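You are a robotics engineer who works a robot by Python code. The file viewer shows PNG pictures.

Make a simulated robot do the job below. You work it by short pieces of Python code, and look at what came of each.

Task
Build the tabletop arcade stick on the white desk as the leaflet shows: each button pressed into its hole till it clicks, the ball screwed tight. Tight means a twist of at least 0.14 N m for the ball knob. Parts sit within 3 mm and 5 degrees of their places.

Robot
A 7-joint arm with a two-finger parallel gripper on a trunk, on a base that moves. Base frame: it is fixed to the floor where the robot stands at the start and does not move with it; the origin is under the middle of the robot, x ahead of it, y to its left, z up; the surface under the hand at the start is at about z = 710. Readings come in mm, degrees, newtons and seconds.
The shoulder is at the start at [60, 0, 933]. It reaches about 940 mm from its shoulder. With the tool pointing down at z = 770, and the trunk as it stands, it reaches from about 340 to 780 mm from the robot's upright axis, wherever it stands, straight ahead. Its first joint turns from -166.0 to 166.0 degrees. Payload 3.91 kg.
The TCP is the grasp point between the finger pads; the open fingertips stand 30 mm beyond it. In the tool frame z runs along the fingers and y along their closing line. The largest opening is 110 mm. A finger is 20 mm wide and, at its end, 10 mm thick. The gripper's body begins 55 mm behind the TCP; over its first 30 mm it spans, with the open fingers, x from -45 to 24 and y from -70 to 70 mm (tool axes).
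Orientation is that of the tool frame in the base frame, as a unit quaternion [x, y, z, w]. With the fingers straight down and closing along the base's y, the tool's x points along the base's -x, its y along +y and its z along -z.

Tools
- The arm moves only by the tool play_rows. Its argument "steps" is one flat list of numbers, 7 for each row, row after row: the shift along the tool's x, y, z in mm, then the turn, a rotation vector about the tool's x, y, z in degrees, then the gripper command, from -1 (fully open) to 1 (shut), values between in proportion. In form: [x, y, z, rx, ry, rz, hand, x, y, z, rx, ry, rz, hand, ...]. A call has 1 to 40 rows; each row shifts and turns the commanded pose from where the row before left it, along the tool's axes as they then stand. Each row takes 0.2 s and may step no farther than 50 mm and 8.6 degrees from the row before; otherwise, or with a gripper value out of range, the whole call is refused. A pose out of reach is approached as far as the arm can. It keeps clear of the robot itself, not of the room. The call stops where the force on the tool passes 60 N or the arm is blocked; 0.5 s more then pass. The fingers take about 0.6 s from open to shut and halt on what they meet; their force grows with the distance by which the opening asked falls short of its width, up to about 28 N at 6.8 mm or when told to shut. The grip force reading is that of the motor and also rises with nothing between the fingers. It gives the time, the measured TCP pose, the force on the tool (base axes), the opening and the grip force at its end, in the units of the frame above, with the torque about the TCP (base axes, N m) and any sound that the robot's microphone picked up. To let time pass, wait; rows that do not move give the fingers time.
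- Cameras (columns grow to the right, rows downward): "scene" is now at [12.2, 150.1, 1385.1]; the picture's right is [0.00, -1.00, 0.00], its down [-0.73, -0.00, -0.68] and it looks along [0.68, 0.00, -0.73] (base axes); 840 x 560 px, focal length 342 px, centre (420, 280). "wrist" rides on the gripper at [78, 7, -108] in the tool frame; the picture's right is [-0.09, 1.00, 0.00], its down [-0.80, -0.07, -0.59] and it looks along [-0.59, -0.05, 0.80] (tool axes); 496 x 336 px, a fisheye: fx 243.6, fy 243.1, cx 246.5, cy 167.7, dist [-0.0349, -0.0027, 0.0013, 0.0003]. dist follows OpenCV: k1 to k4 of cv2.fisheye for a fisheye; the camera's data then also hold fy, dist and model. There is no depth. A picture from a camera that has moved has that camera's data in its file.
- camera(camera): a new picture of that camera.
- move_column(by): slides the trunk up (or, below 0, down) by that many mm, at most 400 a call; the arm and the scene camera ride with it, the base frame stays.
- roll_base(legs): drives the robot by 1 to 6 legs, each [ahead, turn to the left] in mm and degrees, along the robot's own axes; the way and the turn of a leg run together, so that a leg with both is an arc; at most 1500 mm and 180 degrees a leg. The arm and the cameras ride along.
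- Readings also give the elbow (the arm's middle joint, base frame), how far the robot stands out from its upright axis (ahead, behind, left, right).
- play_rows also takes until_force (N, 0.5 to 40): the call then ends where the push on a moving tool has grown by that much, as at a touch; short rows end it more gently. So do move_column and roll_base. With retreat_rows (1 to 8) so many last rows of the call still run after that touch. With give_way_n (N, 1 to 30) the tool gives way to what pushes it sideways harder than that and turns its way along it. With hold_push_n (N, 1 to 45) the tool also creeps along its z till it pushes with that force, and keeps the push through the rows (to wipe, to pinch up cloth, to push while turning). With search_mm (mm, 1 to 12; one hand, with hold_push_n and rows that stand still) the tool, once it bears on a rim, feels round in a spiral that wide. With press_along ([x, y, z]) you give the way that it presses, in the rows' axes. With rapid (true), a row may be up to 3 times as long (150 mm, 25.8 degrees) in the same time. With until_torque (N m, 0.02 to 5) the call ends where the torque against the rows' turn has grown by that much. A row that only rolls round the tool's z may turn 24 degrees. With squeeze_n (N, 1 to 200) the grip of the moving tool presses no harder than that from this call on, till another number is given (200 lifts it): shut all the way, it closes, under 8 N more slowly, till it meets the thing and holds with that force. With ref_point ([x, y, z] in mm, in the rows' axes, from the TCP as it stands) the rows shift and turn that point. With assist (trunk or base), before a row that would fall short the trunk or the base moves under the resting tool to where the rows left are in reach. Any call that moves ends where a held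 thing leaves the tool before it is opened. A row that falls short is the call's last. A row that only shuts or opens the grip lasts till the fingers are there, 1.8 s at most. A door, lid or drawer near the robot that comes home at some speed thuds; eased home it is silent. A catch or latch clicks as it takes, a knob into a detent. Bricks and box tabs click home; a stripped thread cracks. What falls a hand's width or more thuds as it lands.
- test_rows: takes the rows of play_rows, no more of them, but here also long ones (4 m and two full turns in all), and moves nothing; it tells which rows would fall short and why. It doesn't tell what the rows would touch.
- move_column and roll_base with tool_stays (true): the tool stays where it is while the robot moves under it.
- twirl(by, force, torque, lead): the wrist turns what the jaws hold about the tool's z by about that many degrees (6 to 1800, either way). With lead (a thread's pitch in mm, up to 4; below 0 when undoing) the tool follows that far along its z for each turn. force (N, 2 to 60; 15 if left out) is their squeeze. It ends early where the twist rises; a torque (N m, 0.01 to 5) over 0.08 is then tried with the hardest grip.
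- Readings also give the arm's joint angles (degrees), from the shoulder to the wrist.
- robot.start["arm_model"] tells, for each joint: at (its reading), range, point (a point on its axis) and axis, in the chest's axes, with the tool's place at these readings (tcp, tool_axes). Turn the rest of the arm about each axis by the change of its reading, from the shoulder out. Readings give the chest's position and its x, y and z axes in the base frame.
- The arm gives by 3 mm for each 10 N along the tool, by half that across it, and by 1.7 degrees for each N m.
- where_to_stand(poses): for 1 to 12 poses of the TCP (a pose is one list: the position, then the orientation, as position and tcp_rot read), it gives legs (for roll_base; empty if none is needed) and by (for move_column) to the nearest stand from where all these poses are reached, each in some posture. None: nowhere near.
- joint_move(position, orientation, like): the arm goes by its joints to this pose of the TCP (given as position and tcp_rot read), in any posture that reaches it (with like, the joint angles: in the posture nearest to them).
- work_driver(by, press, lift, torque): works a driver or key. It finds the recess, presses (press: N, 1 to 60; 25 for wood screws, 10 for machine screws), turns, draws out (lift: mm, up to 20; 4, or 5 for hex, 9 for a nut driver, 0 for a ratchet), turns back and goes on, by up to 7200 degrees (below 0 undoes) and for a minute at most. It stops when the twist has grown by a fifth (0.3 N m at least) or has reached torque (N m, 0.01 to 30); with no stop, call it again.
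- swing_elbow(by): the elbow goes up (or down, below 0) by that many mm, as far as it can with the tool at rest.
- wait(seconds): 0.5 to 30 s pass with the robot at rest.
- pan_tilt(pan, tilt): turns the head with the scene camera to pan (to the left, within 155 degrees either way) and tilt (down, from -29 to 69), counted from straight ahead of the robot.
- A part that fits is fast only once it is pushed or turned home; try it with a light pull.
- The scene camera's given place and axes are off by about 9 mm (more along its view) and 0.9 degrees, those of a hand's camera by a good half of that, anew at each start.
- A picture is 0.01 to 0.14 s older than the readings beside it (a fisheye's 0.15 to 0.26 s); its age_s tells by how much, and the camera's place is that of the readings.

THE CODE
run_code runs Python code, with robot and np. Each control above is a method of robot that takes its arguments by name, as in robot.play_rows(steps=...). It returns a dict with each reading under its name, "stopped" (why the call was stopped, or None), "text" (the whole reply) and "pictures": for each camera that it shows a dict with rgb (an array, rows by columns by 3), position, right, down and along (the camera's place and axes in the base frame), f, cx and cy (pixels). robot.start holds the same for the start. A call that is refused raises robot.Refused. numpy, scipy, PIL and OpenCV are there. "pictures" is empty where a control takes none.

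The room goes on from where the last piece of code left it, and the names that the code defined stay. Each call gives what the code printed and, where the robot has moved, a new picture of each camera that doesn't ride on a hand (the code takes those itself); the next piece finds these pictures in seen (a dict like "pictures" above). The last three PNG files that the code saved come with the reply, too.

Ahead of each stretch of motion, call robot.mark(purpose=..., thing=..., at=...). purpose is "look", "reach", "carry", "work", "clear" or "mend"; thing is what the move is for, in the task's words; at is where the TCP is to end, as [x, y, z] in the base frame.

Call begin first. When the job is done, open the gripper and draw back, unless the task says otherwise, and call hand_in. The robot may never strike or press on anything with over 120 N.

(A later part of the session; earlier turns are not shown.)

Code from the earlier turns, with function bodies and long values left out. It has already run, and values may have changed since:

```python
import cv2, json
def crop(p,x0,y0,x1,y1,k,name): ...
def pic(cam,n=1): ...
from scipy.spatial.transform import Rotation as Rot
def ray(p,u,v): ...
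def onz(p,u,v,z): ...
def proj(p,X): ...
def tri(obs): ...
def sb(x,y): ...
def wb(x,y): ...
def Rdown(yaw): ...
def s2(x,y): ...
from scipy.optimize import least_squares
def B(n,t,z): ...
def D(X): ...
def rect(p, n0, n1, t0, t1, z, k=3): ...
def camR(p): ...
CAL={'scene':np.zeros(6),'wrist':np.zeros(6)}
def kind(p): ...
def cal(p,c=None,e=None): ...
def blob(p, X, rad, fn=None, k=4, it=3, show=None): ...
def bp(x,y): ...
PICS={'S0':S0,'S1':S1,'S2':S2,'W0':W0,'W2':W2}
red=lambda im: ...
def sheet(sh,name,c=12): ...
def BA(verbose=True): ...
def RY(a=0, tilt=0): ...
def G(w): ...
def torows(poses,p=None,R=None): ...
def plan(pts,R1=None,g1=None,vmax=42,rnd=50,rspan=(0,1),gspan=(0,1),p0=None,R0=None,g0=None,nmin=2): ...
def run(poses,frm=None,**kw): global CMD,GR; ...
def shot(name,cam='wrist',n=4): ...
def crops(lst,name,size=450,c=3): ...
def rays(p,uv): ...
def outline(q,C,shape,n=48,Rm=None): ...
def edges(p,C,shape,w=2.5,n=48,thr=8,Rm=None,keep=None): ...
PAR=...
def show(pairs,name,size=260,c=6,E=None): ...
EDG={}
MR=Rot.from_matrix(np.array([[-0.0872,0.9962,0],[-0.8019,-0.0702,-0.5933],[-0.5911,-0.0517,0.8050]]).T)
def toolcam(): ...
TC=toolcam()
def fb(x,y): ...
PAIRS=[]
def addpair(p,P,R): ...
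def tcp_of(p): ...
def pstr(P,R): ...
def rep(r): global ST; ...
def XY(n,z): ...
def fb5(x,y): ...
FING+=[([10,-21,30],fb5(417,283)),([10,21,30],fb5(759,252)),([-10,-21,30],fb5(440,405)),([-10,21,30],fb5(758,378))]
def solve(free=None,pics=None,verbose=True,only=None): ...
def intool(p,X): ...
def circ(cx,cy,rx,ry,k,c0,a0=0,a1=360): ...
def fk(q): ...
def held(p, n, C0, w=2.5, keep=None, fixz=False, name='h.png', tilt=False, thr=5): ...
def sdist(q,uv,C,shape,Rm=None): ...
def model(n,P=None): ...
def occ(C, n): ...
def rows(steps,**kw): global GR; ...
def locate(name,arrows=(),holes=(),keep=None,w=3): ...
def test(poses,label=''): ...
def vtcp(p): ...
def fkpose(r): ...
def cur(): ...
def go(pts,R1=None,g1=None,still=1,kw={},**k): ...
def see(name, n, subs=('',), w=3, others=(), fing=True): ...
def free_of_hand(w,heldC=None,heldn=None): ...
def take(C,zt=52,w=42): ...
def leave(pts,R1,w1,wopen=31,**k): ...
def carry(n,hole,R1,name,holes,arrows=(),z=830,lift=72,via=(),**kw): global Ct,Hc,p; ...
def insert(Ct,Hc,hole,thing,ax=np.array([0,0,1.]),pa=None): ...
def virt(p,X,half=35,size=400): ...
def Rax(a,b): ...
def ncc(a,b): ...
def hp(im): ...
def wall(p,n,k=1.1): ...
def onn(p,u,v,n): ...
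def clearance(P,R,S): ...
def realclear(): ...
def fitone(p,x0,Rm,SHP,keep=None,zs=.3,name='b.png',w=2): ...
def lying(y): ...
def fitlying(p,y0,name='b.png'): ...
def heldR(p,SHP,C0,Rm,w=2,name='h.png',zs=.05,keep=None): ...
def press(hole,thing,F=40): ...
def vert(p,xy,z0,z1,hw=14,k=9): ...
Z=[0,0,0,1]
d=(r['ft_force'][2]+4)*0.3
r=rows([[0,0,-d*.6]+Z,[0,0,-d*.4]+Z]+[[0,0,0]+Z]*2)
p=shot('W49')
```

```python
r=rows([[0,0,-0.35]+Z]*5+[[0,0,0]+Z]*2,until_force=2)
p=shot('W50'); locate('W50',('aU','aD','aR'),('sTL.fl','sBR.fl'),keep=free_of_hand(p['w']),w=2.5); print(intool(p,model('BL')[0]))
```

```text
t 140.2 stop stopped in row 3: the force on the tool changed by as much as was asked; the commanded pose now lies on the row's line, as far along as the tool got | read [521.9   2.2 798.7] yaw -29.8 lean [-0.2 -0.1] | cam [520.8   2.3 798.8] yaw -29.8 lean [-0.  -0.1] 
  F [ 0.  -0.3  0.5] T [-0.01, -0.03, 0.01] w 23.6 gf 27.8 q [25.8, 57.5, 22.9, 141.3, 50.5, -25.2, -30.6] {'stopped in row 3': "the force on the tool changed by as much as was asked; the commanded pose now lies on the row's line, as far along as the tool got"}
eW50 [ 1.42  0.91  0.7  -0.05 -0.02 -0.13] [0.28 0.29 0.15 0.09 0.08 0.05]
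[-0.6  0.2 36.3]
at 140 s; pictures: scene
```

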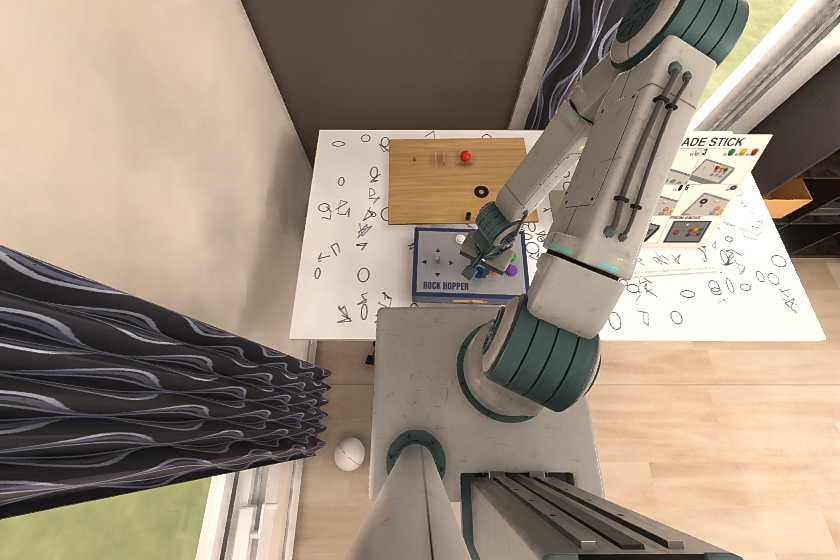

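```python
robot.mark(purpose='reach',thing='shaft sleeve',at=list(XY('sleeve',761)))
P,R=cur()
r=leave([P+[0,0,32],XY('sleeve',828),XY('sleeve',786)],RY(0),30,rnd=30)
C=see('W51','sleeve',('',),others=('washer',)); crop(PICS['W51'],0,0,496,240,2.6,'a.png')
```

```text
aim [714.5  14.1 786. ]
t 142.7 stop None | read [714.2  13.7 785.9] yaw -0.3 lean [0.1 0.1] | cam [714.6  12.7 786.8] yaw -0.2 lean [0.2 0.1] 
  F [-0.4  0.   1.1] T [0.05, -0.04, 0.0] w 31.4 gf 0.1 q [-15.5, 60.9, -18.8, 107.1, 52.3, 20.9, -43.9] {}
  est [714.1  13.6 785.8]
eW51 [ 0.51  1.19  0.18 -0.05  0.03  0.01] [0.31 0.34 0.61 0.09 0.09 0.1 ]
sleeve [714.5   14.14] [0.07 0.1 ]
in tool [ 1.6  0.8 70.6] vision tcp [715.8  13.2 787.4]
at 143 s; pictures: scene, b.png, a.png
```

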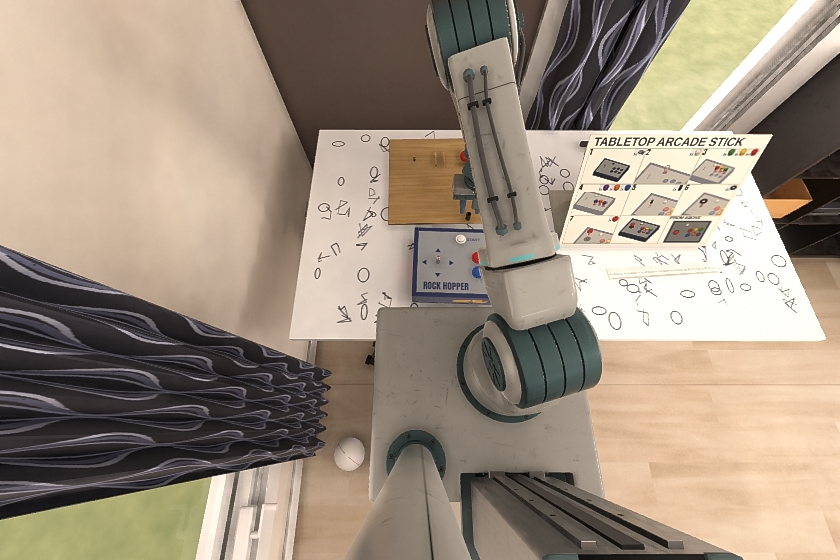

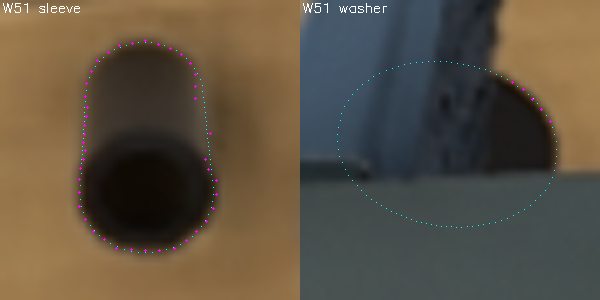

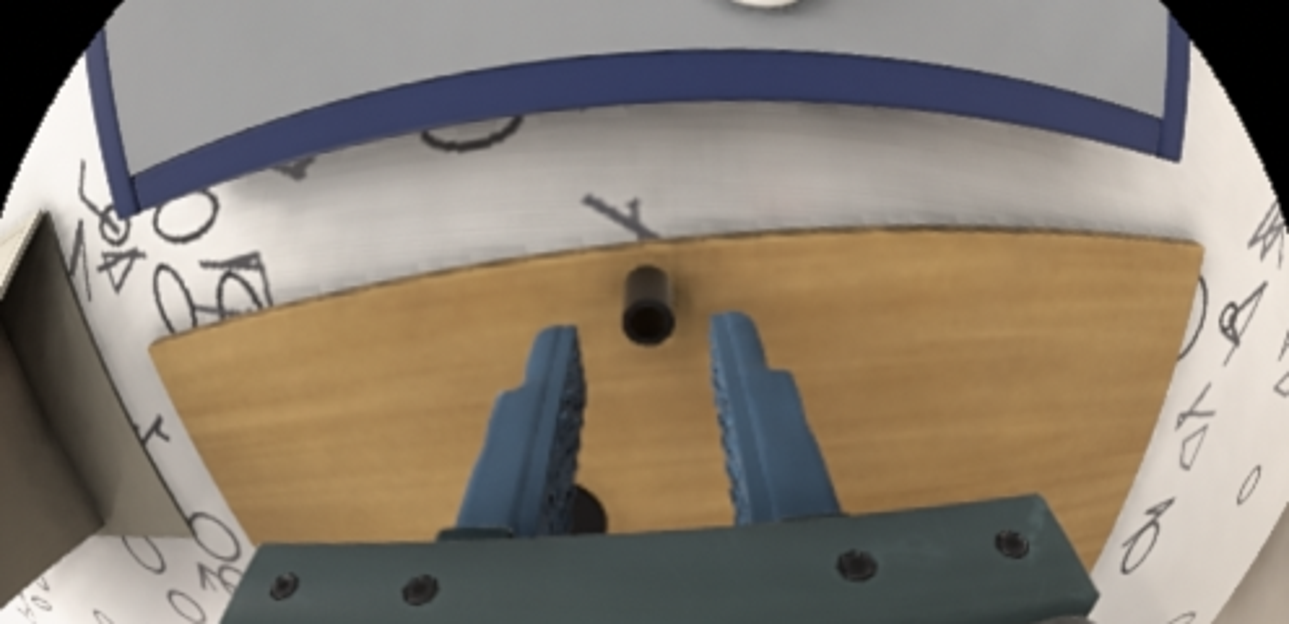

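```python
C=np.array([1.2,0.7,69.8]); r=take(C,zt=43,w=24)
if 11<r['width']<15:
    p=shot('W52g'); Hc=held(p,'sleeve',[0,0,43],w=2,fixz=True,keep=free_of_hand(r['width']+3),name=None); print(Hc)
    robot.mark(purpose='carry',thing='shaft sleeve',at=list(XY('shaft',805.6)))
    R1=RY(10); T=XY('shaft',847)-R1.apply([Hc[0],0,0]); P,R=cur()
    r=go([P+[0,0,85],T+[0,0,22],T],R1,1,rnd=40,vmax=36)
    p=shot('W52'); crop(p,0,0,496,240,2.6,'a.png'); crop(p,205,75,295,165,8,'b.png')
    Hc=held(p,'sleeve',Hc,w=1.5,fixz=True,keep=free_of_hand(r['width']+3)); print(Hc)
    locate('W52',('aD','aL','aR'),('sTL.fl','sBL.fl','sBM.fl'),keep=free_of_hand(p['w'])); Ct=intool(p,XY('shaft',PAR['zpan'][0]+30)); print(Ct)
```

```text
t 143.9 stop None | read [714.2  13.8 759. ] yaw -0.3 lean [0.2 0.1] | cam [714.4  12.6 760.6] yaw -0.3 lean [0.4 0. ] 
  F [-0.3 -0.1  0.6] T [0.02, -0.01, 0.01] w 13.2 gf 27.6 q [-13.6, 64.2, -16.4, 105.2, 53.2, 18.6, -44.9] {'mean force': [0.25, 0.35, -0.2]}
[-0.   0.1 43. ]
aim [551.5 107.1 847. ]
t 146.8 stop None | read [550.7 108.1 847.6] yaw 10.1 lean [-0.2  0.1] | cam [551.5 107.5 848. ] yaw 10.2 lean [-0.2  0.1] 
  F [-0.4 -0.4 -0.1] T [-0.04, 0.01, 0.03] w 13.2 gf 27.8 q [-14.2, 43.9, 3.3, 137.5, 58.2, -2.4, -51.5] {}
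  fk [552.2 106.4 846.4] est [551.5 107.3 847.3]
[ 0.  0. 43.]
eW52 [-0.21  0.48 -0.26  0.01 -0.   -0.  ] [0.31 0.32 0.24 0.09 0.08 0.05]
[ 0.1 -0.4 55.9]
at 147 s; pictures: scene, a.png, b.png, h.png
```

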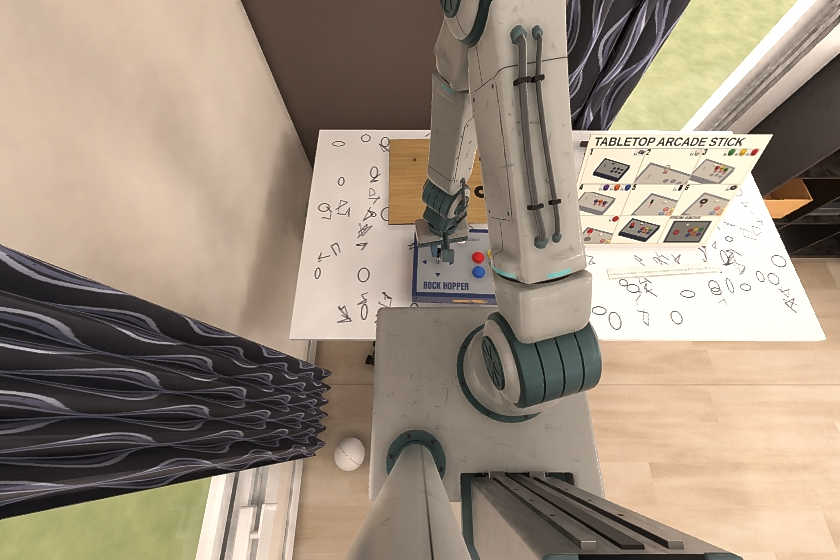

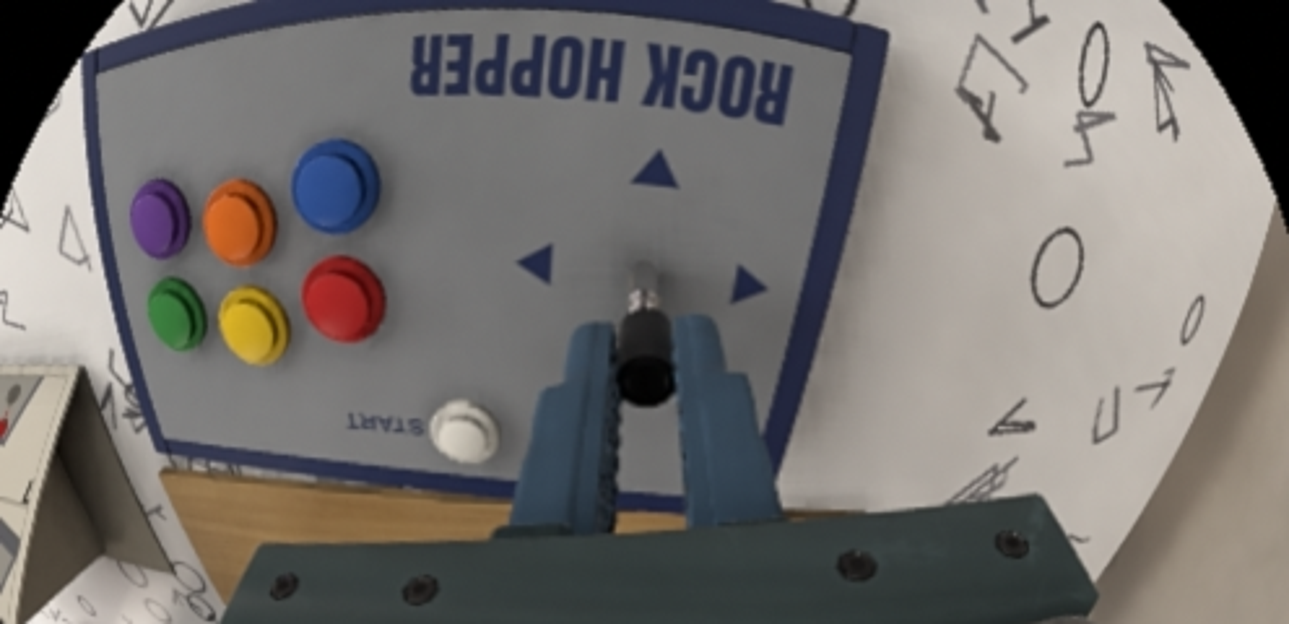

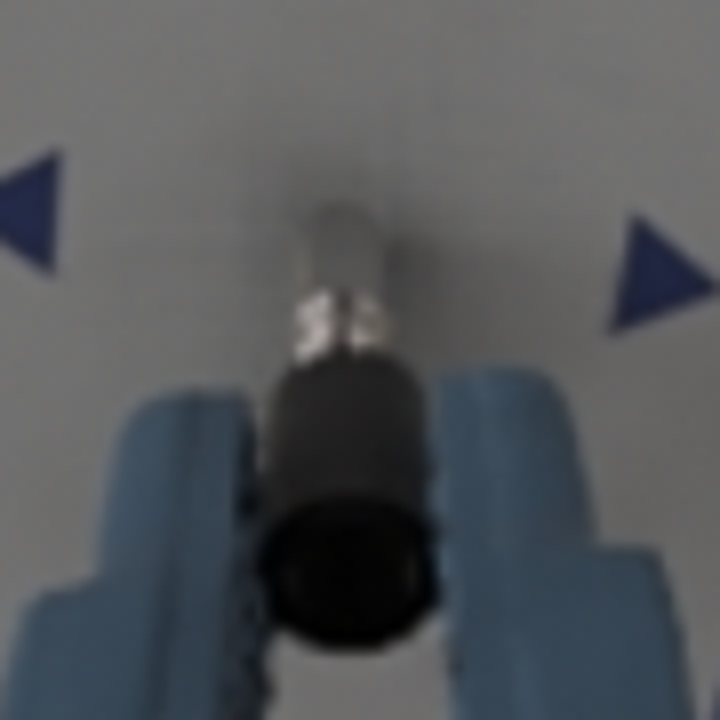

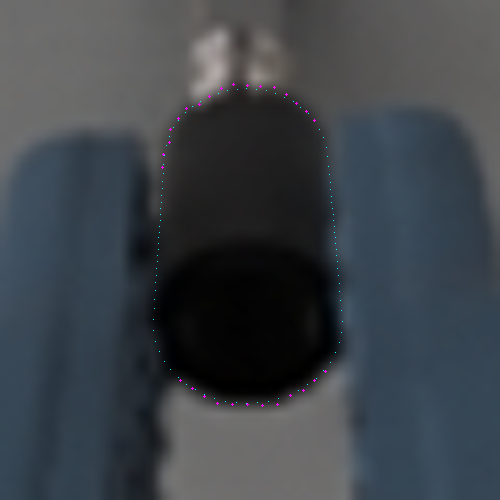

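```python
dn=vtcp(p)[1].inv().apply([0,0,-1]); d=Ct-Hc; dz=d@dn; l=d-dz*dn; z0=cur()[0][2]
r=rows([list(l+dn*4)+Z]+[list(dn*(dz+30+2.5-4)/10)+Z]*10,until_force=4); print(z0-cur()[0][2],'of',dz+30)
p=shot('W53'); crop(p,190,70,310,170,7,'b.png')
locate('W53',('aD','aL','aR'),('sTL.fl','sBL.fl','sBM.fl'),keep=free_of_hand(p['w'])); print(intool(p,XY('shaft',PAR['zpan'][0])),held(p,'sleeve',Hc,w=1.5,fixz=True,keep=free_of_hand(r['width']+3),name=None))
```

```text
t 149.7 stop stopped in row 11: the force on the tool changed by as much as was asked; the commanded pose now lies on the row's line, as far along as the tool got | read [551.3 106.5 805.1] yaw 10.1 lean [-0.2  0.1] | cam [551.  106.8 806.5] yaw 10.2 lean [-0.1  0.2] 
  F [-0.2  0.5  1.4] T [-0.01, 0.01, 0.0] w 13.2 gf 28.0 q [-6.3, 52.4, 11.2, 134.9, 53.1, -10.8, -49.4] {'stopped in row 11': "the force on the tool changed by as much as was asked; the commanded pose now lies on the row's line, as far along as the tool got"}
42.16033949591974 of 42.9118079936364
eW53 [ 0.16  0.1   0.31  0.05  0.1  -0.15] [0.24 0.26 0.19 0.09 0.08 0.04]
[-0.4 -0.4 43.7] [-0.   0.1 43. ]
at 150 s; pictures: scene, b.png
```

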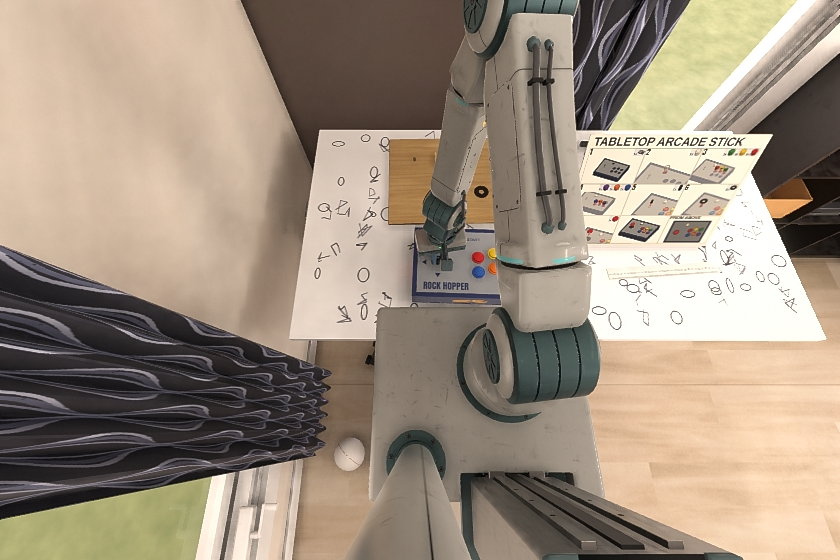

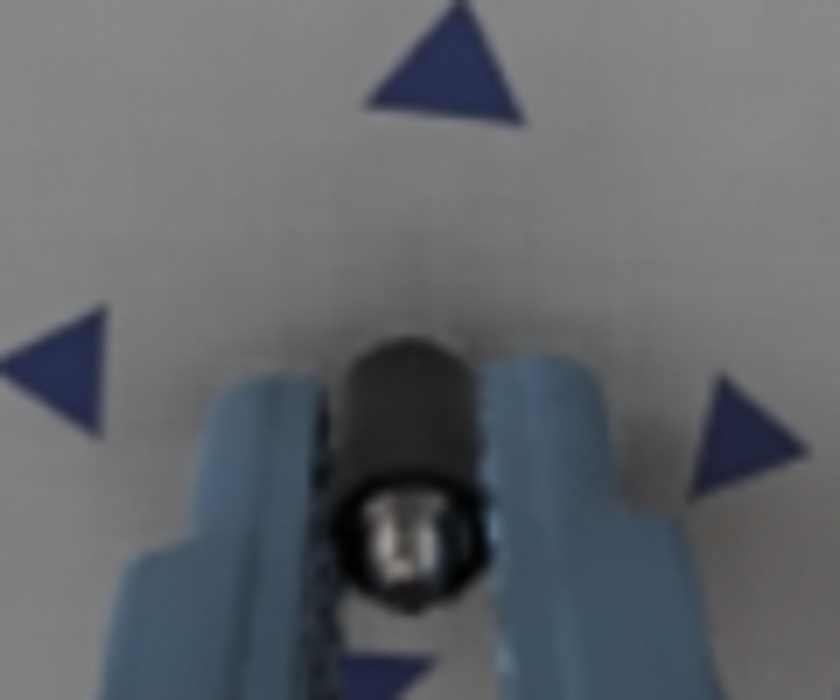

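```python
robot.mark(purpose='work',thing='shaft sleeve',at=list(XY('shaft',805.6)))
r=rows([[0,0,0]+Z]*3,hold_push_n=15)
r=rows([[0,0,-r['ft_force'][2]*.3]+Z])
robot.mark(purpose='reach',thing='dust washer',at=list(XY('washer',749.6)))
P,R=cur()
r=leave([P+[0,0,58],XY('washer',825)+B(-15,8,0),XY('washer',762)],RY(0),58,wopen=26,rnd=25)
C=see('W54','washer',('','.in')); crop(PICS['W54'],0,0,496,240,2.6,'a.png')
```

```text
t 150.5 stop None | read [551.2 106.5 805. ] yaw 10.1 lean [-0.1  0.1] | cam [551.7 106.7 804.6] yaw 10.2 lean [0.  0.2] 
  F [-0.1  0.1 16.7] T [-0.06, -0.04, 0.0] w 13.2 gf 28.3 q [-6.2, 52.5, 11.4, 134.9, 52.9, -11.1, -49.2] {'mean force': [-0.07, -0.05, 12.61]}
t 150.9 stop None | read [551.3 106.6 805.1] yaw 10.1 lean [-0.2  0.1] | cam [551.5 106.8 805.5] yaw 10.1 lean [-0.2  0.2] 
  F [-0.3  0.2  0.6] T [0.01, -0.01, 0.01] w 13.2 gf 27.8 q [-6.4, 52.3, 11.1, 135.0, 53.0, -10.7, -49.2] {}
aim [808. -32. 762.]
t 154.6 stop None | read [808.5 -32.7 762. ] yaw -0.2 lean [ 0.1 -0. ] | cam [809.2 -32.2 763.3] yaw -0.1 lean [ 0.2 -0.1] 
  F [ 0.4 -0.6 -0.6] T [0.04, -0.02, 0.02] w 55.9 gf 0.0 q [-13.4, 72.3, -26.9, 84.2, 48.2, 35.3, -37.4] {}
  est [808.6 -32.2 762.3]
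eW54 [ 0.22 -0.97  0.54  0.03  0.01  0.  ] [0.29 0.3  0.37 0.09 0.09 0.1 ]
washer [808.03 -32.  ] [0.04 0.04]
in tool [ 0.9  0.  45.5] vision tcp [808.7 -32.  762.3]
at 155 s; pictures: scene, b.png, a.png
```

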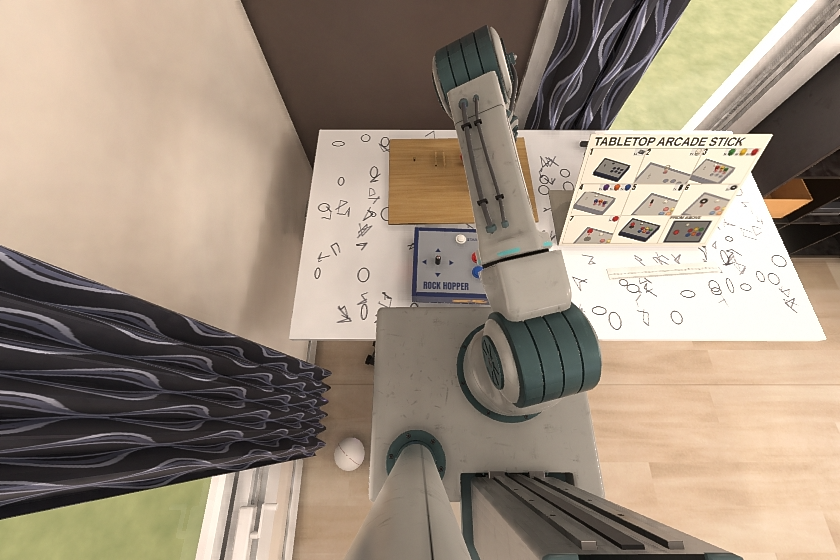

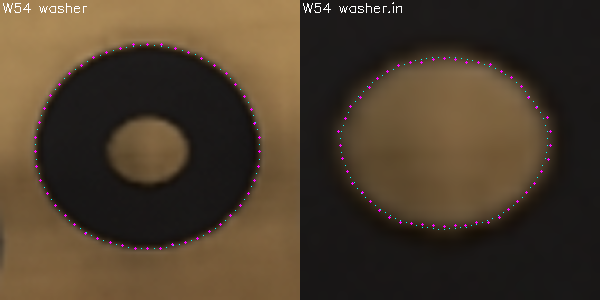

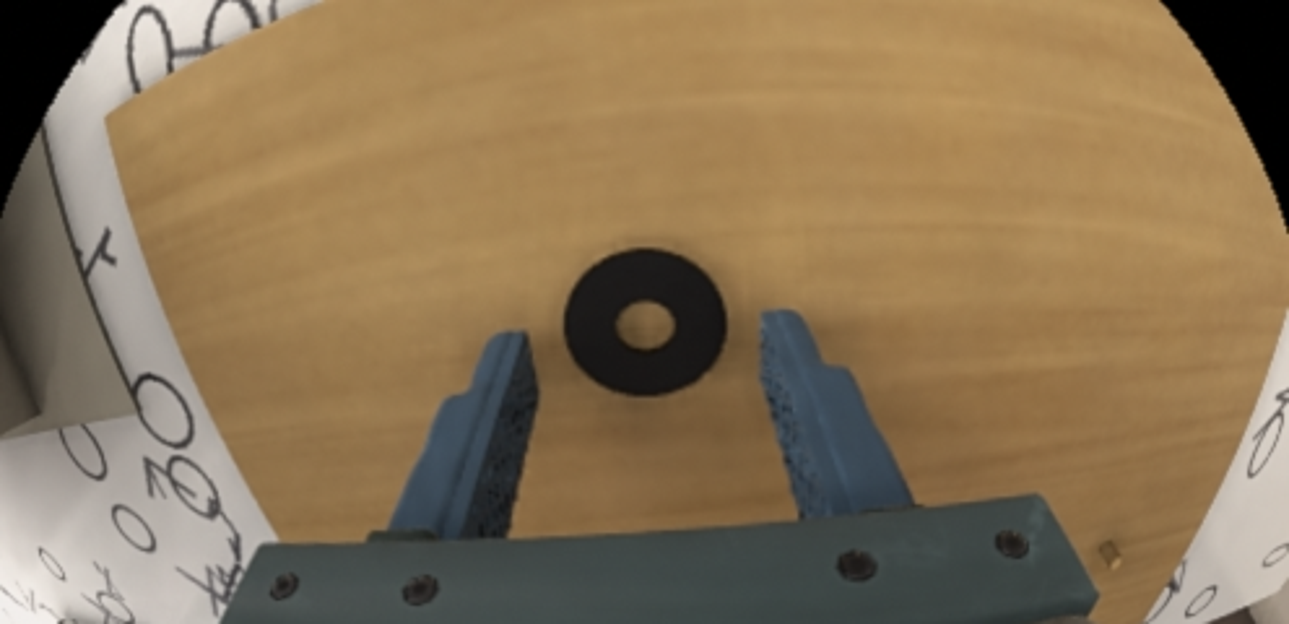

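```python
g=G(52)
r=rows([[0.8,0,4.5,0,0,0,g],[0,0,4.5,0,0,0,g]]+[[0,0,1.8,0,0,0,g]]*5,until_force=3)
r=rows([[0,0,0,0,0,0,1]],squeeze_n=16)
p=shot('W55'); crop(p,170,70,330,180,6,'a.png')
for it in range(3):
    for m in('washer','washer.in'): EDG['W55',m]=edges(p,*model(m),w=2.5 if it==0 else 1.3,thr=5,keep=free_of_hand(p['w']))
    solve(free=['eW55'],verbose=it==2)
Hc=intool(p,model('washer')[0]); print(Hc)
```

```text
t 156.5 stop stopped in row 7: the force on the tool changed by as much as was asked; the commanded pose now lies on the row's line, as far along as the tool got | read [806.  -31.7 750.1] yaw -0.2 lean [ 0.1 -0. ] | cam [808.2 -33.1 750.7] yaw -0.2 lean [0.3 0. ] 
  F [-0.   0.6  1.2] T [0.01, -0.01, 0.0] w 52.1 gf 0.0 q [-12.8, 73.9, -26.1, 83.2, 48.4, 34.4, -37.5] {'stopped in row 7': "the force on the tool changed by as much as was asked; the commanded pose now lies on the row's line, as far along as the tool got"}
t 157.6 stop None | read [806.  -31.5 750.1] yaw -0.2 lean [ 0.1 -0. ] | cam [808.2 -32.8 750.7] yaw -0.2 lean [0.2 0. ] 
  F [ 0.  -0.3  0.7] T [0.0, 0.02, 0.0] w 40.4 gf 13.9 q [-12.9, 73.9, -26.1, 83.2, 48.4, 34.5, -37.4] {'mean force': [-0.09, -0.12, 0.54]}
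eW55 [ 0.92  0.98  4.08 -0.01  0.04  0.02] [0.27 0.28 0.41 0.09 0.1  0.1 ]
[ 3.6  0.  31.2]
at 158 s; pictures: scene, a.png
```

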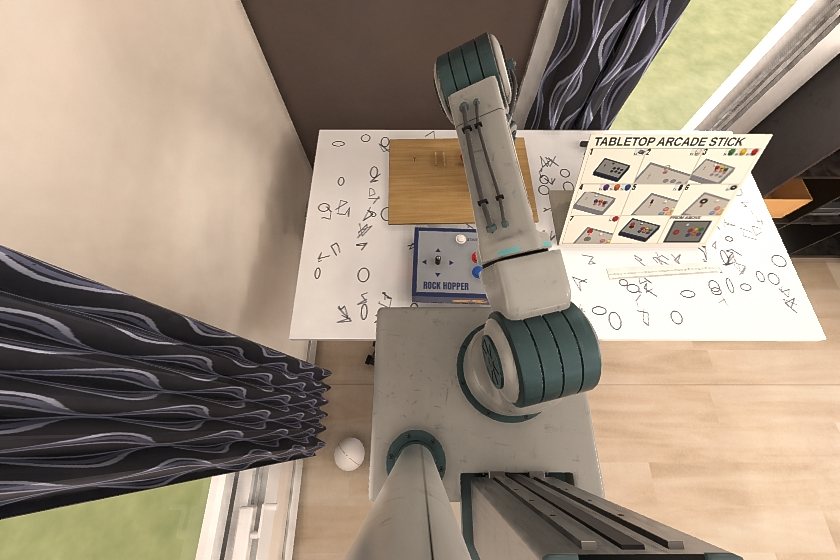

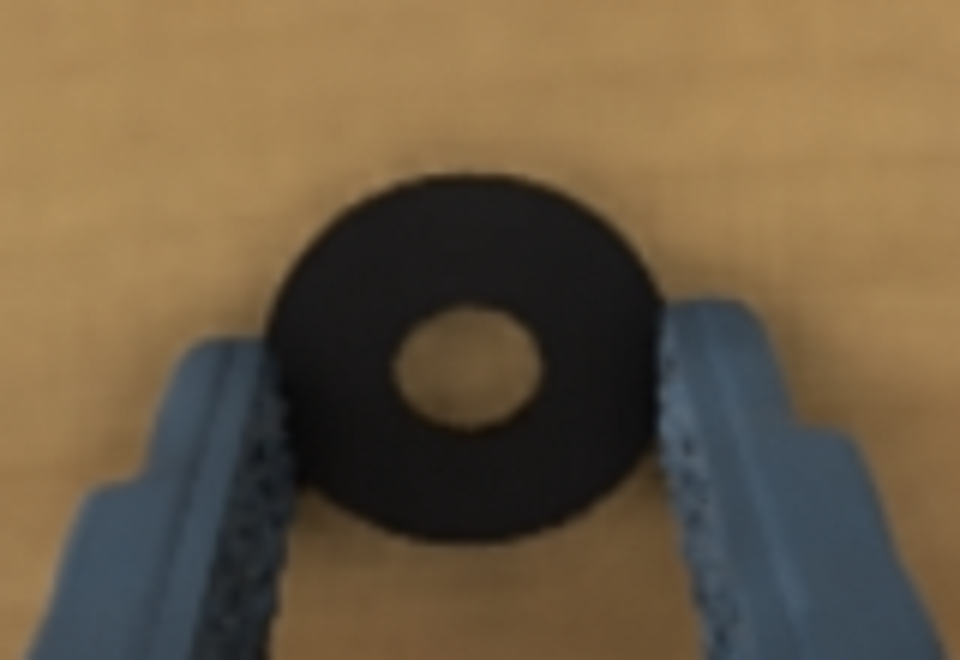

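```python
robot.mark(purpose='carry',thing='dust washer',at=list(XY('shaft',796)))
r=rows([[0,0,-4]+Z,[0,0,-10]+Z,[0,0,-11]+Z])
p=shot('W56'); crop(p,170,70,330,180,6,'a.png')
def fitwasher(p,x0):
    t=dict(TC); t['rgb']=p['rgb']; t.pop('e',None); q=cal(t); x=np.array(x0,float); k=free_of_hand(p['w'])
    RM=lambda x:(Rot.from_rotvec([x[3],x[4],0],degrees=True)).as_matrix()@np.diag([1.,-1,-1])
    S_=[model('washer')[1],model('washer.in')[1]]
    for it in range(3):
        E=[edges(t,x[:3],s,w=2.5 if it==0 else 1.3,n=72,thr=5,Rm=RM(x),keep=k) for s in S_]
        x=least_squares(lambda x:np.concatenate([sdist(q,e,x[:3],s,RM(x))/.3 for e,s in zip(E,S_)]+[[(x[2]-33)/.3]]),x,loss='soft_l1').x
    return x
print(fitwasher(PICS['W55'],[2.6,0,33,0,0]),fitwasher(p,[2.6,0,33,0,0]))
```

```text
t 158.7 stop None | read [807.1 -31.9 773.7] yaw -0.2 lean [ 0.1 -0. ] | cam [807.9 -32.  775.3] yaw -0.1 lean [0.2 0. ] 
  F [ 1.  -0.3  0. ] T [-0.01, 0.01, 0.01] w 40.4 gf 13.5 q [-13.4, 70.9, -26.9, 85.2, 47.3, 35.6, -37.0] {}
[ 3.7  0.  31.   1.7 -0.8] [ 3.4  0.  31.4  1.3 -1. ]
at 159 s; pictures: scene, a.png
```

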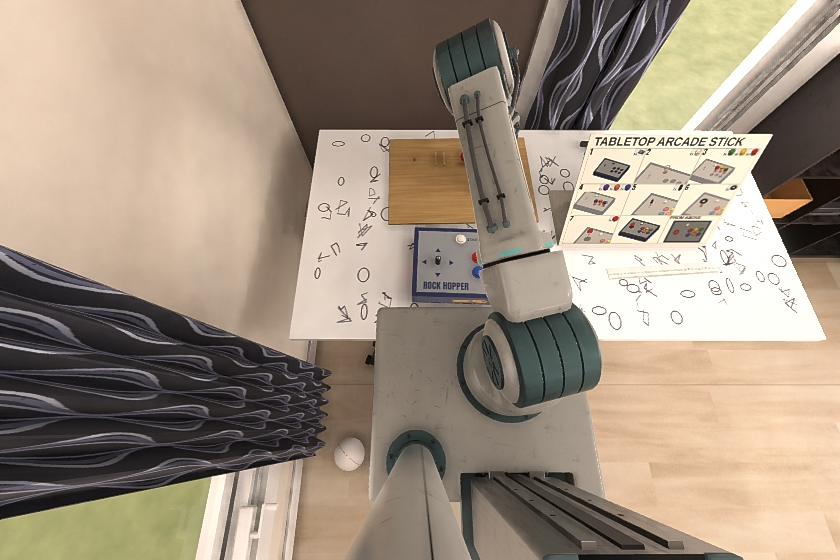

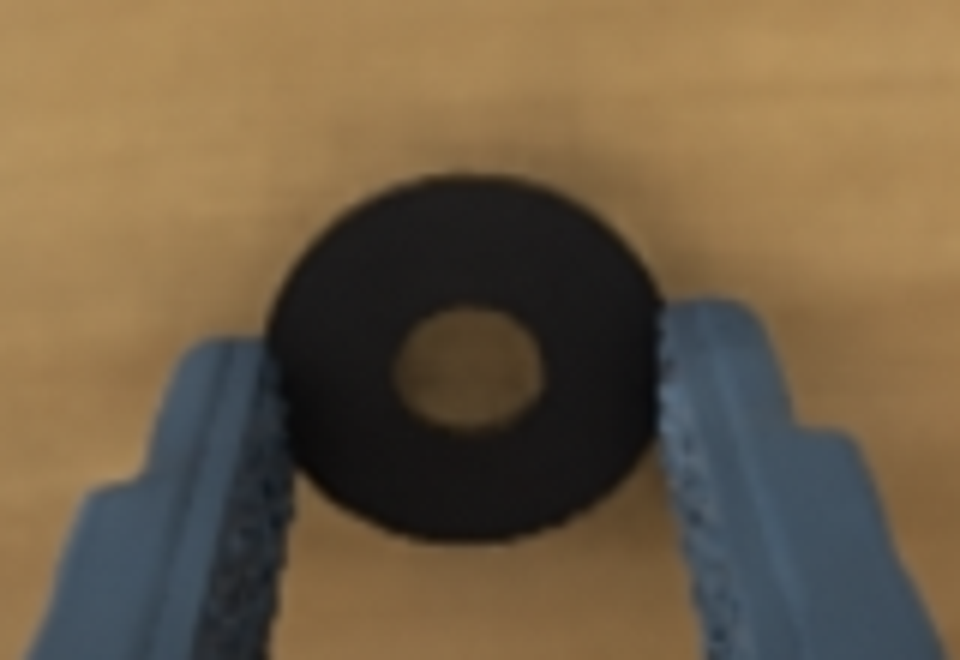

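```python
Hc=np.array([3.0,0,32.2]); R1=RY(10); T=XY('shaft',836)-R1.apply([Hc[0],0,0]); P,R=cur()
r=go([P+B(-15,8,62),T+[0,0,20],T],R1,1,rnd=40,vmax=36)
p=shot('W57'); crop(p,170,60,330,170,6,'a.png')
print(fitwasher(p,[2.6,0,33,0,0]))
locate('W57',('aD',),('sTL.fl','sBL.fl','sBM.fl','sTM.fl'),keep=free_of_hand(p['w'])); Ct=intool(p,XY('shaft',PAR['zpan'][0]+26)); print(Ct)
locate('W57',('aD','aL','aR'),('sTL.fl','sBL.fl','sBM.fl','sTM.fl'),keep=free_of_hand(p['w'])); Ct=intool(p,XY('shaft',PAR['zpan'][0]+26)); print(Ct)
```

```text
aim [554.5 107.6 836. ]
t 162.0 stop None | read [554.  108.8 836. ] yaw 9.8 lean [-0.1 -0.1] | cam [555.5 109.4 837.2] yaw 9.8 lean [-0.1 -0.1] 
  F [ 1.1  0.1 -0.5] T [0.04, -0.05, -0.02] w 40.4 gf 13.7 q [-13.5, 46.0, 4.3, 136.4, 56.4, -3.9, -49.6] {}
  fk [553.8 108.5 834.6] est [554.4 108.9 835.9]
[ 3.2 -0.  31.9  1.5 -1.1]
eW57 [-0.48 -0.2  -0.32  0.04  0.06 -0.03] [0.29 0.31 0.28 0.09 0.08 0.06]
[ 3.7 -1.2 48.7]
eW57 [-0.27 -0.34 -0.48  0.06  0.07 -0.14] [0.28 0.3  0.23 0.09 0.07 0.05]
[ 3.5 -1.4 48.7]
at 162 s; pictures: scene, a.png
```

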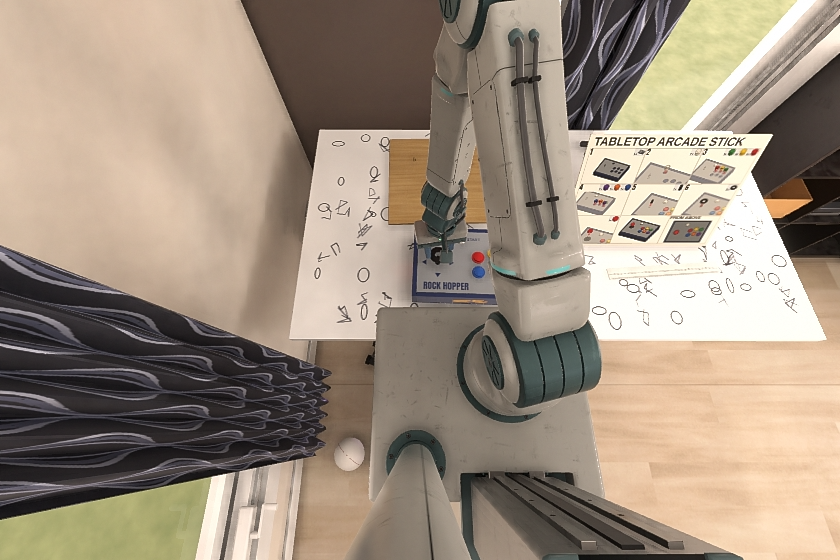

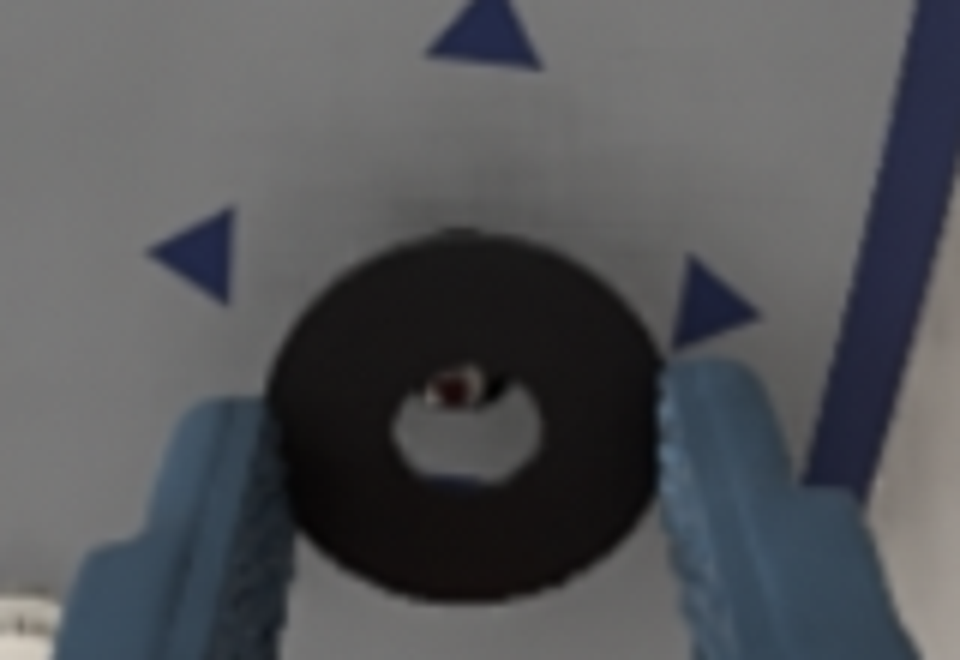

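```python
Ct=np.array([3.6,-1.3,48.7]); dn=vtcp(p)[1].inv().apply([0,0,-1]); d=Ct-Hc; dz=d@dn; l=d-dz*dn; z0=cur()[0][2]
r=rows([list(l+dn*4.5)+Z,list(dn*4.8)+Z,list(dn*4)+Z]+[list(dn*2.4)+Z]*3+[list(dn*4.8)+Z]*4+[list(dn*1.2)+Z]+[[0,0,0]+Z],until_force=2.5); print(z0-cur()[0][2],'of',41.7)
p=shot('W58'); crop(p,170,60,330,170,6,'a.png')
print(fitwasher(p,[2.6,0,33,0,0]))
locate('W58',('aD',),('sTL.fl','sBL.fl','sBM.fl','sTM.fl'),keep=free_of_hand(p['w'])); print(intool(p,XY('shaft',PAR['zpan'][0])))
```

```text
t 164.6 stop None | read [554.5 106.1 795.2] yaw 9.8 lean [-0.1 -0.1] | cam [554.7 106.  796. ] yaw 9.8 lean [ 0.  -0.1] 
  F [ 0.3 -0.2 -0.1] T [-0.02, 0.01, 0.01] w 40.4 gf 13.6 q [-5.3, 54.3, 12.0, 133.7, 53.9, -12.1, -50.5] {}
41.120335897166456 of 41.7
[ 3.6  0.1 31.   2.8 -0.8]
eW58 [-0.04  0.1  -0.    0.06  0.12  0.  ] [0.22 0.24 0.23 0.08 0.08 0.05]
[ 2.9  1.4 33.4]
at 165 s; pictures: scene, a.png
```

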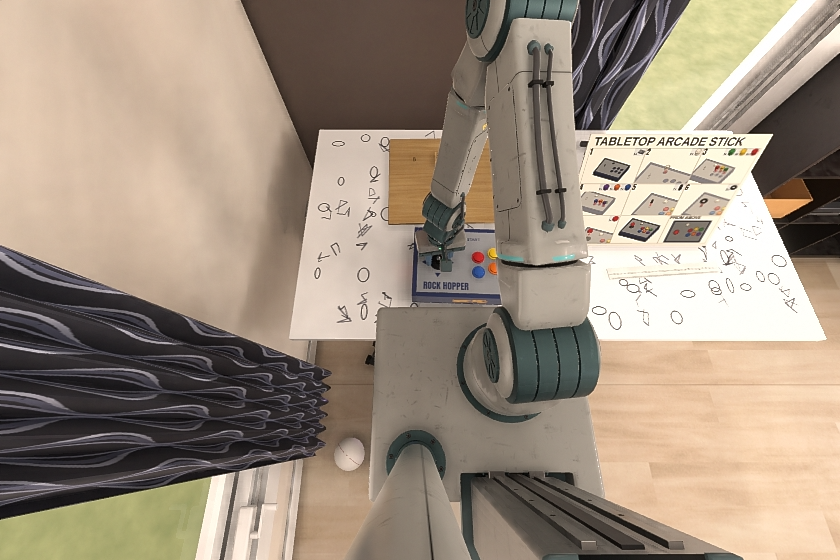

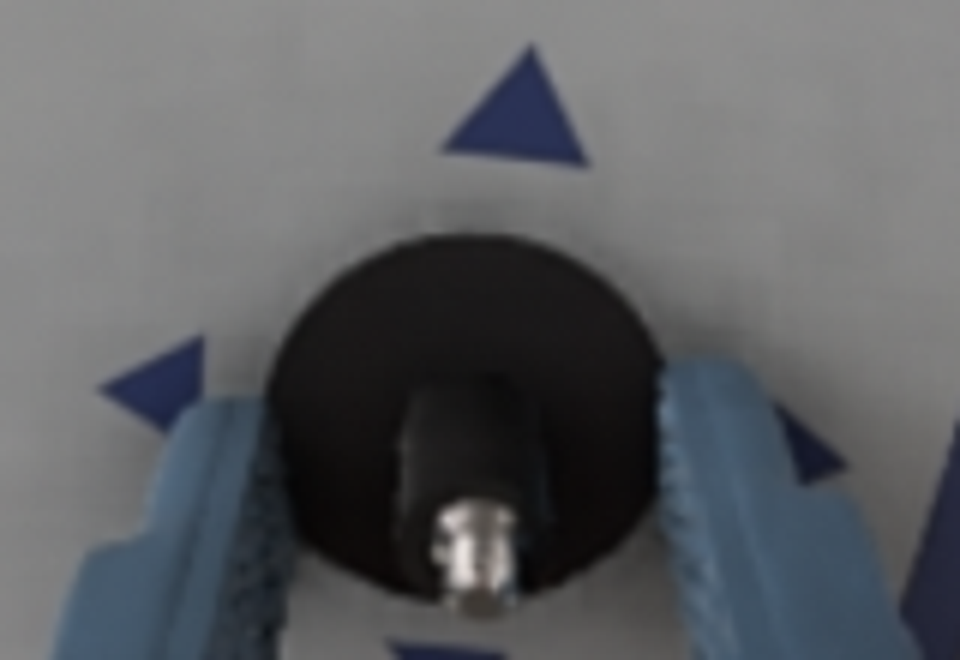

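```python
r=rows([[0,1.1,0.5]+Z])
solve(free=['ba','ball'])
robot.mark(purpose='reach',thing='ball knob',at=list(XY('ball',756)))
P,R=cur()
ps=[(P,R,G(54))]+plan([P+[0,0,62],XY('ball',830)+B(-25,6,0),XY('ball',790)],RY(0),G(52),g0=G(54),gspan=(.2,.8),rspan=(.12,.9),rnd=22)
r=run(ps+[ps[-1]],frm=(P,R),squeeze_n=200)
C=see('W59','ball',('',)); crop(PICS['W59'],0,0,496,240,2.6,'a.png')
Xc=XY('ball',PAR['zmat'][0]+PAR['ba'][1])
sheet([virt(PICS[a],Xc,28,300)[0] for a in('W40','W41','W39','W23','W26','W29','W11','W59')],'c.png',4)
```

```text
t 165.0 stop None | read [553.7 107.3 794. ] yaw 9.8 lean [-0.1 -0.1] | cam [555.  108.  795.7] yaw 9.9 lean [-0.1 -0.2] 
  F [-0.2  0.4  0. ] T [-0.02, 0.03, 0.01] w 40.4 gf 14.3 q [-5.7, 54.2, 11.9, 133.6, 54.2, -12.1, -50.5] {}
ba [16.72 14.89] [0.04 0.09]
ball [931.55  11.04] [0.06 0.06]
aim [931.5  11.  790. ]
t 169.3 stop None | read [931.5  12.3 790.6] yaw 0.2 lean [-0.1 -0.5] | cam [931.6  13.2 790.7] yaw 0.2 lean [-0.  -0.3] 
  F [-0.4  0.  -0.4] T [0.01, 0.0, 0.04] w 51.0 gf 0.2 q [-12.5, 85.4, -34.5, 45.1, 41.1, 58.4, -15.4] {}
eW59 [-0.22 -0.36  1.4   0.   -0.01 -0.  ] [0.31 0.33 0.58 0.09 0.09 0.1 ]
ball [931.54  11.05] [0.06 0.06]
in tool [ 0.5 -1.5 72.7] vision tcp [932.1  12.9 789.4]
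at 169 s; pictures: scene, b.png, a.png, c.png
```

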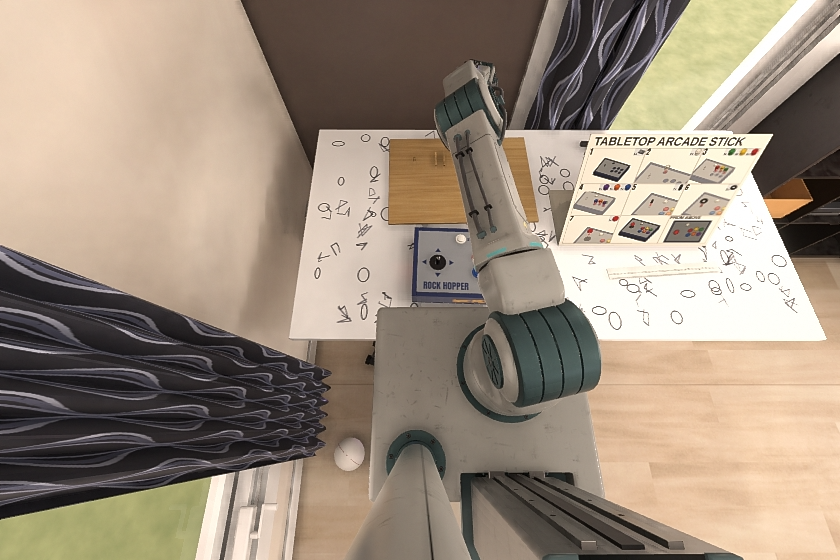

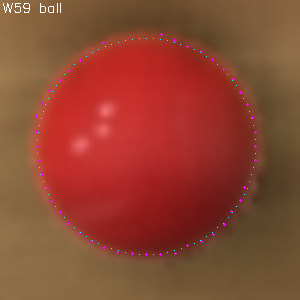

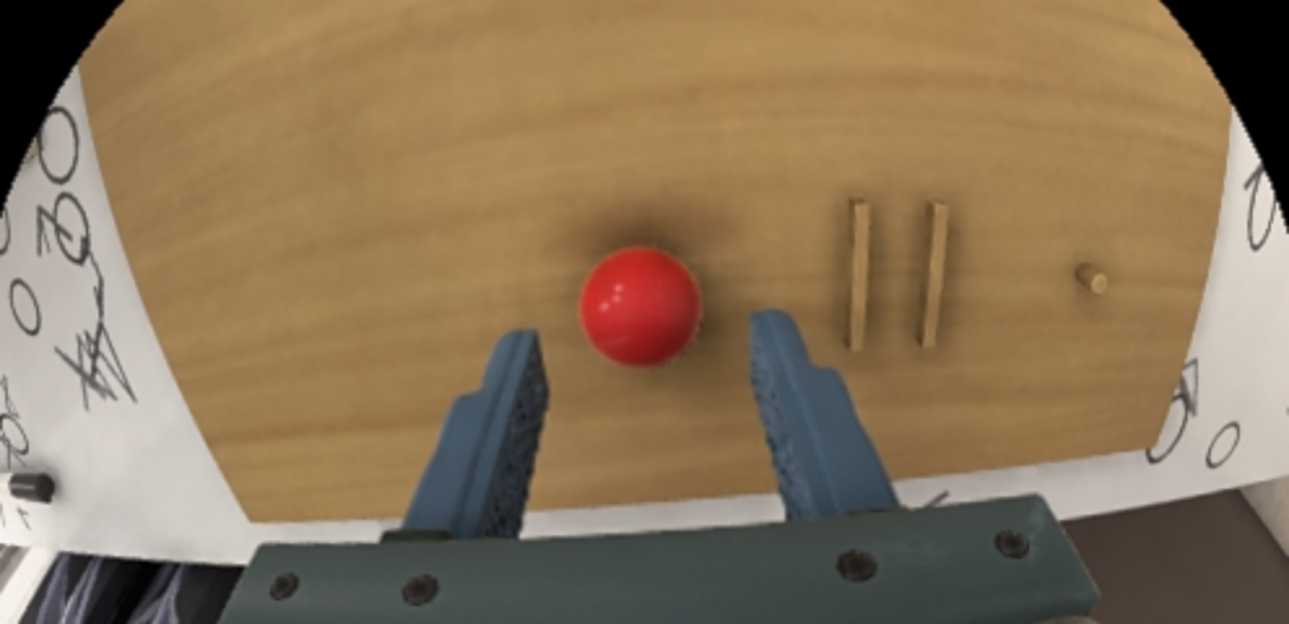

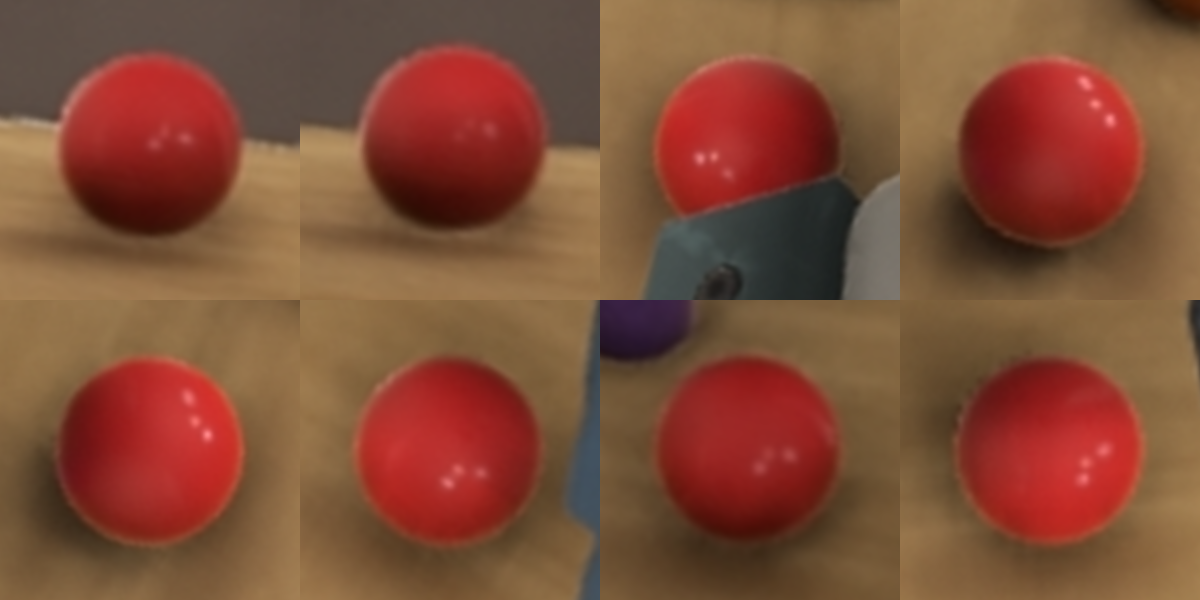

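```python
import copy,time
BK=(copy.deepcopy(PAR),copy.deepcopy(CAL),{a:p_.get('e') for a,p_ in PICS.items()})
t0=time.time(); solve(only=['wrist','zpan','zmat','ba','ball','BL','sBL','sTL','sBR','sBM','sTM']); print(time.time()-t0)
print('ball',intool(PICS['W59'],model('ball')[0]),'tip',intool(PICS['W8'],model('start')[0]),intool(PICS['W14'],model('TR')[0]))
for X,uv in FING[:4]: print(X,proj(cal(TC),np.array(X,float))-uv)
print(np.mean([x[0] for x in PAIRS],0),np.mean([(x[1]*MR.inv()).as_rotvec(degrees=True) for x in PAIRS],0)*100)
PAR['shaft']=np.mean([PAR[n] for n in('aU','aD','aL','aR')],0); print(D(XY('shaft',0)))
```

```text
BL [521.67   2.15] [0.24 0.25]
ba [16.76 15.91] [0.05 0.22]
ball [930.51  10.39] [0.38 0.39]
sBL [495.01 164.31 745.17] [0.32 0.32 0.67]
sBM [518.4  126.98 744.93] [0.31 0.32 0.61]
sBR [528.31  83.28 741.74] [0.41 0.53 0.76]
sTL [535.63 175.87 744.77] [0.32 0.27 0.6 ]
sTM [558.56 138.77 745.22] [0.59 0.49 0.8 ]
wrist [-0.76  2.44 -0.1   0.25 -0.23  0.15] [0.25 0.31 0.45 0.05 0.05 0.06]
zmat [718.62] [0.53]
zpan [764.9] [0.51]
3.8034117221832275
ball [ 1.7 -1.7 71.7] tip [ 0.8 -0.6 30.8] [ 0.1 -0.8 31. ]
[10, -28, 30] [ 1.4 -0.7]
[10, 28, 30] [-1.3 -0.6]
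[-10, -28, 30] [1.8 0.7]
[-10, 28, 30] [-0.7  0.5]
[  77.4    6.9 -108.4] [ 0.3 -7.8  3.3]
[550.1 106.6   0. ]
at 169 s; pictures: none, as the robot has not moved
```

```python
for h in('TL','TM','TR','BM','BR','BL'): PAR['s'+h]=XY(h,PAR['zpan'][0]-PAR['big'][3])
g=G(44); dn=vtcp(PICS['W59'])[1].inv().apply([0,0,-1])
Cc=intool(PICS['W59'],XY('ball',PAR['zmat'][0]+PAR['ba'][1])); d=Cc-[0.3,-0.3,21.5]; print(d)
r=rows([list(d*.35)+[0,0,0,G(48)],list(d*.4)+[0,0,0,g],list(d*.25)+[0,0,0,g],[0,0,0,0,0,0,g]])
p=shot('W60'); Cb=held(p,'ball',[0.3,-0.3,37.4],w=2,fixz=True,keep=free_of_hand(p['w'])); print(Cb); crop(p,170,70,330,190,5,'a.png')
```

```text
[ 1.4 -1.5 34.3]
t 170.5 stop None | read [929.2  11.5 754.9] yaw 0.2 lean [-0.  -0.1] | cam [930.   11.  756.8] yaw 0.1 lean [-0.  -0.1] 
  F [ 0.1 -0.1  0.3] T [0.0, 0.01, -0.02] w 43.9 gf 0.1 q [-11.0, 89.6, -33.6, 41.1, 41.1, 57.2, -14.5] {}
[ 0.6 -0.5 37.4]
at 170 s; pictures: scene, h.png, a.png
```

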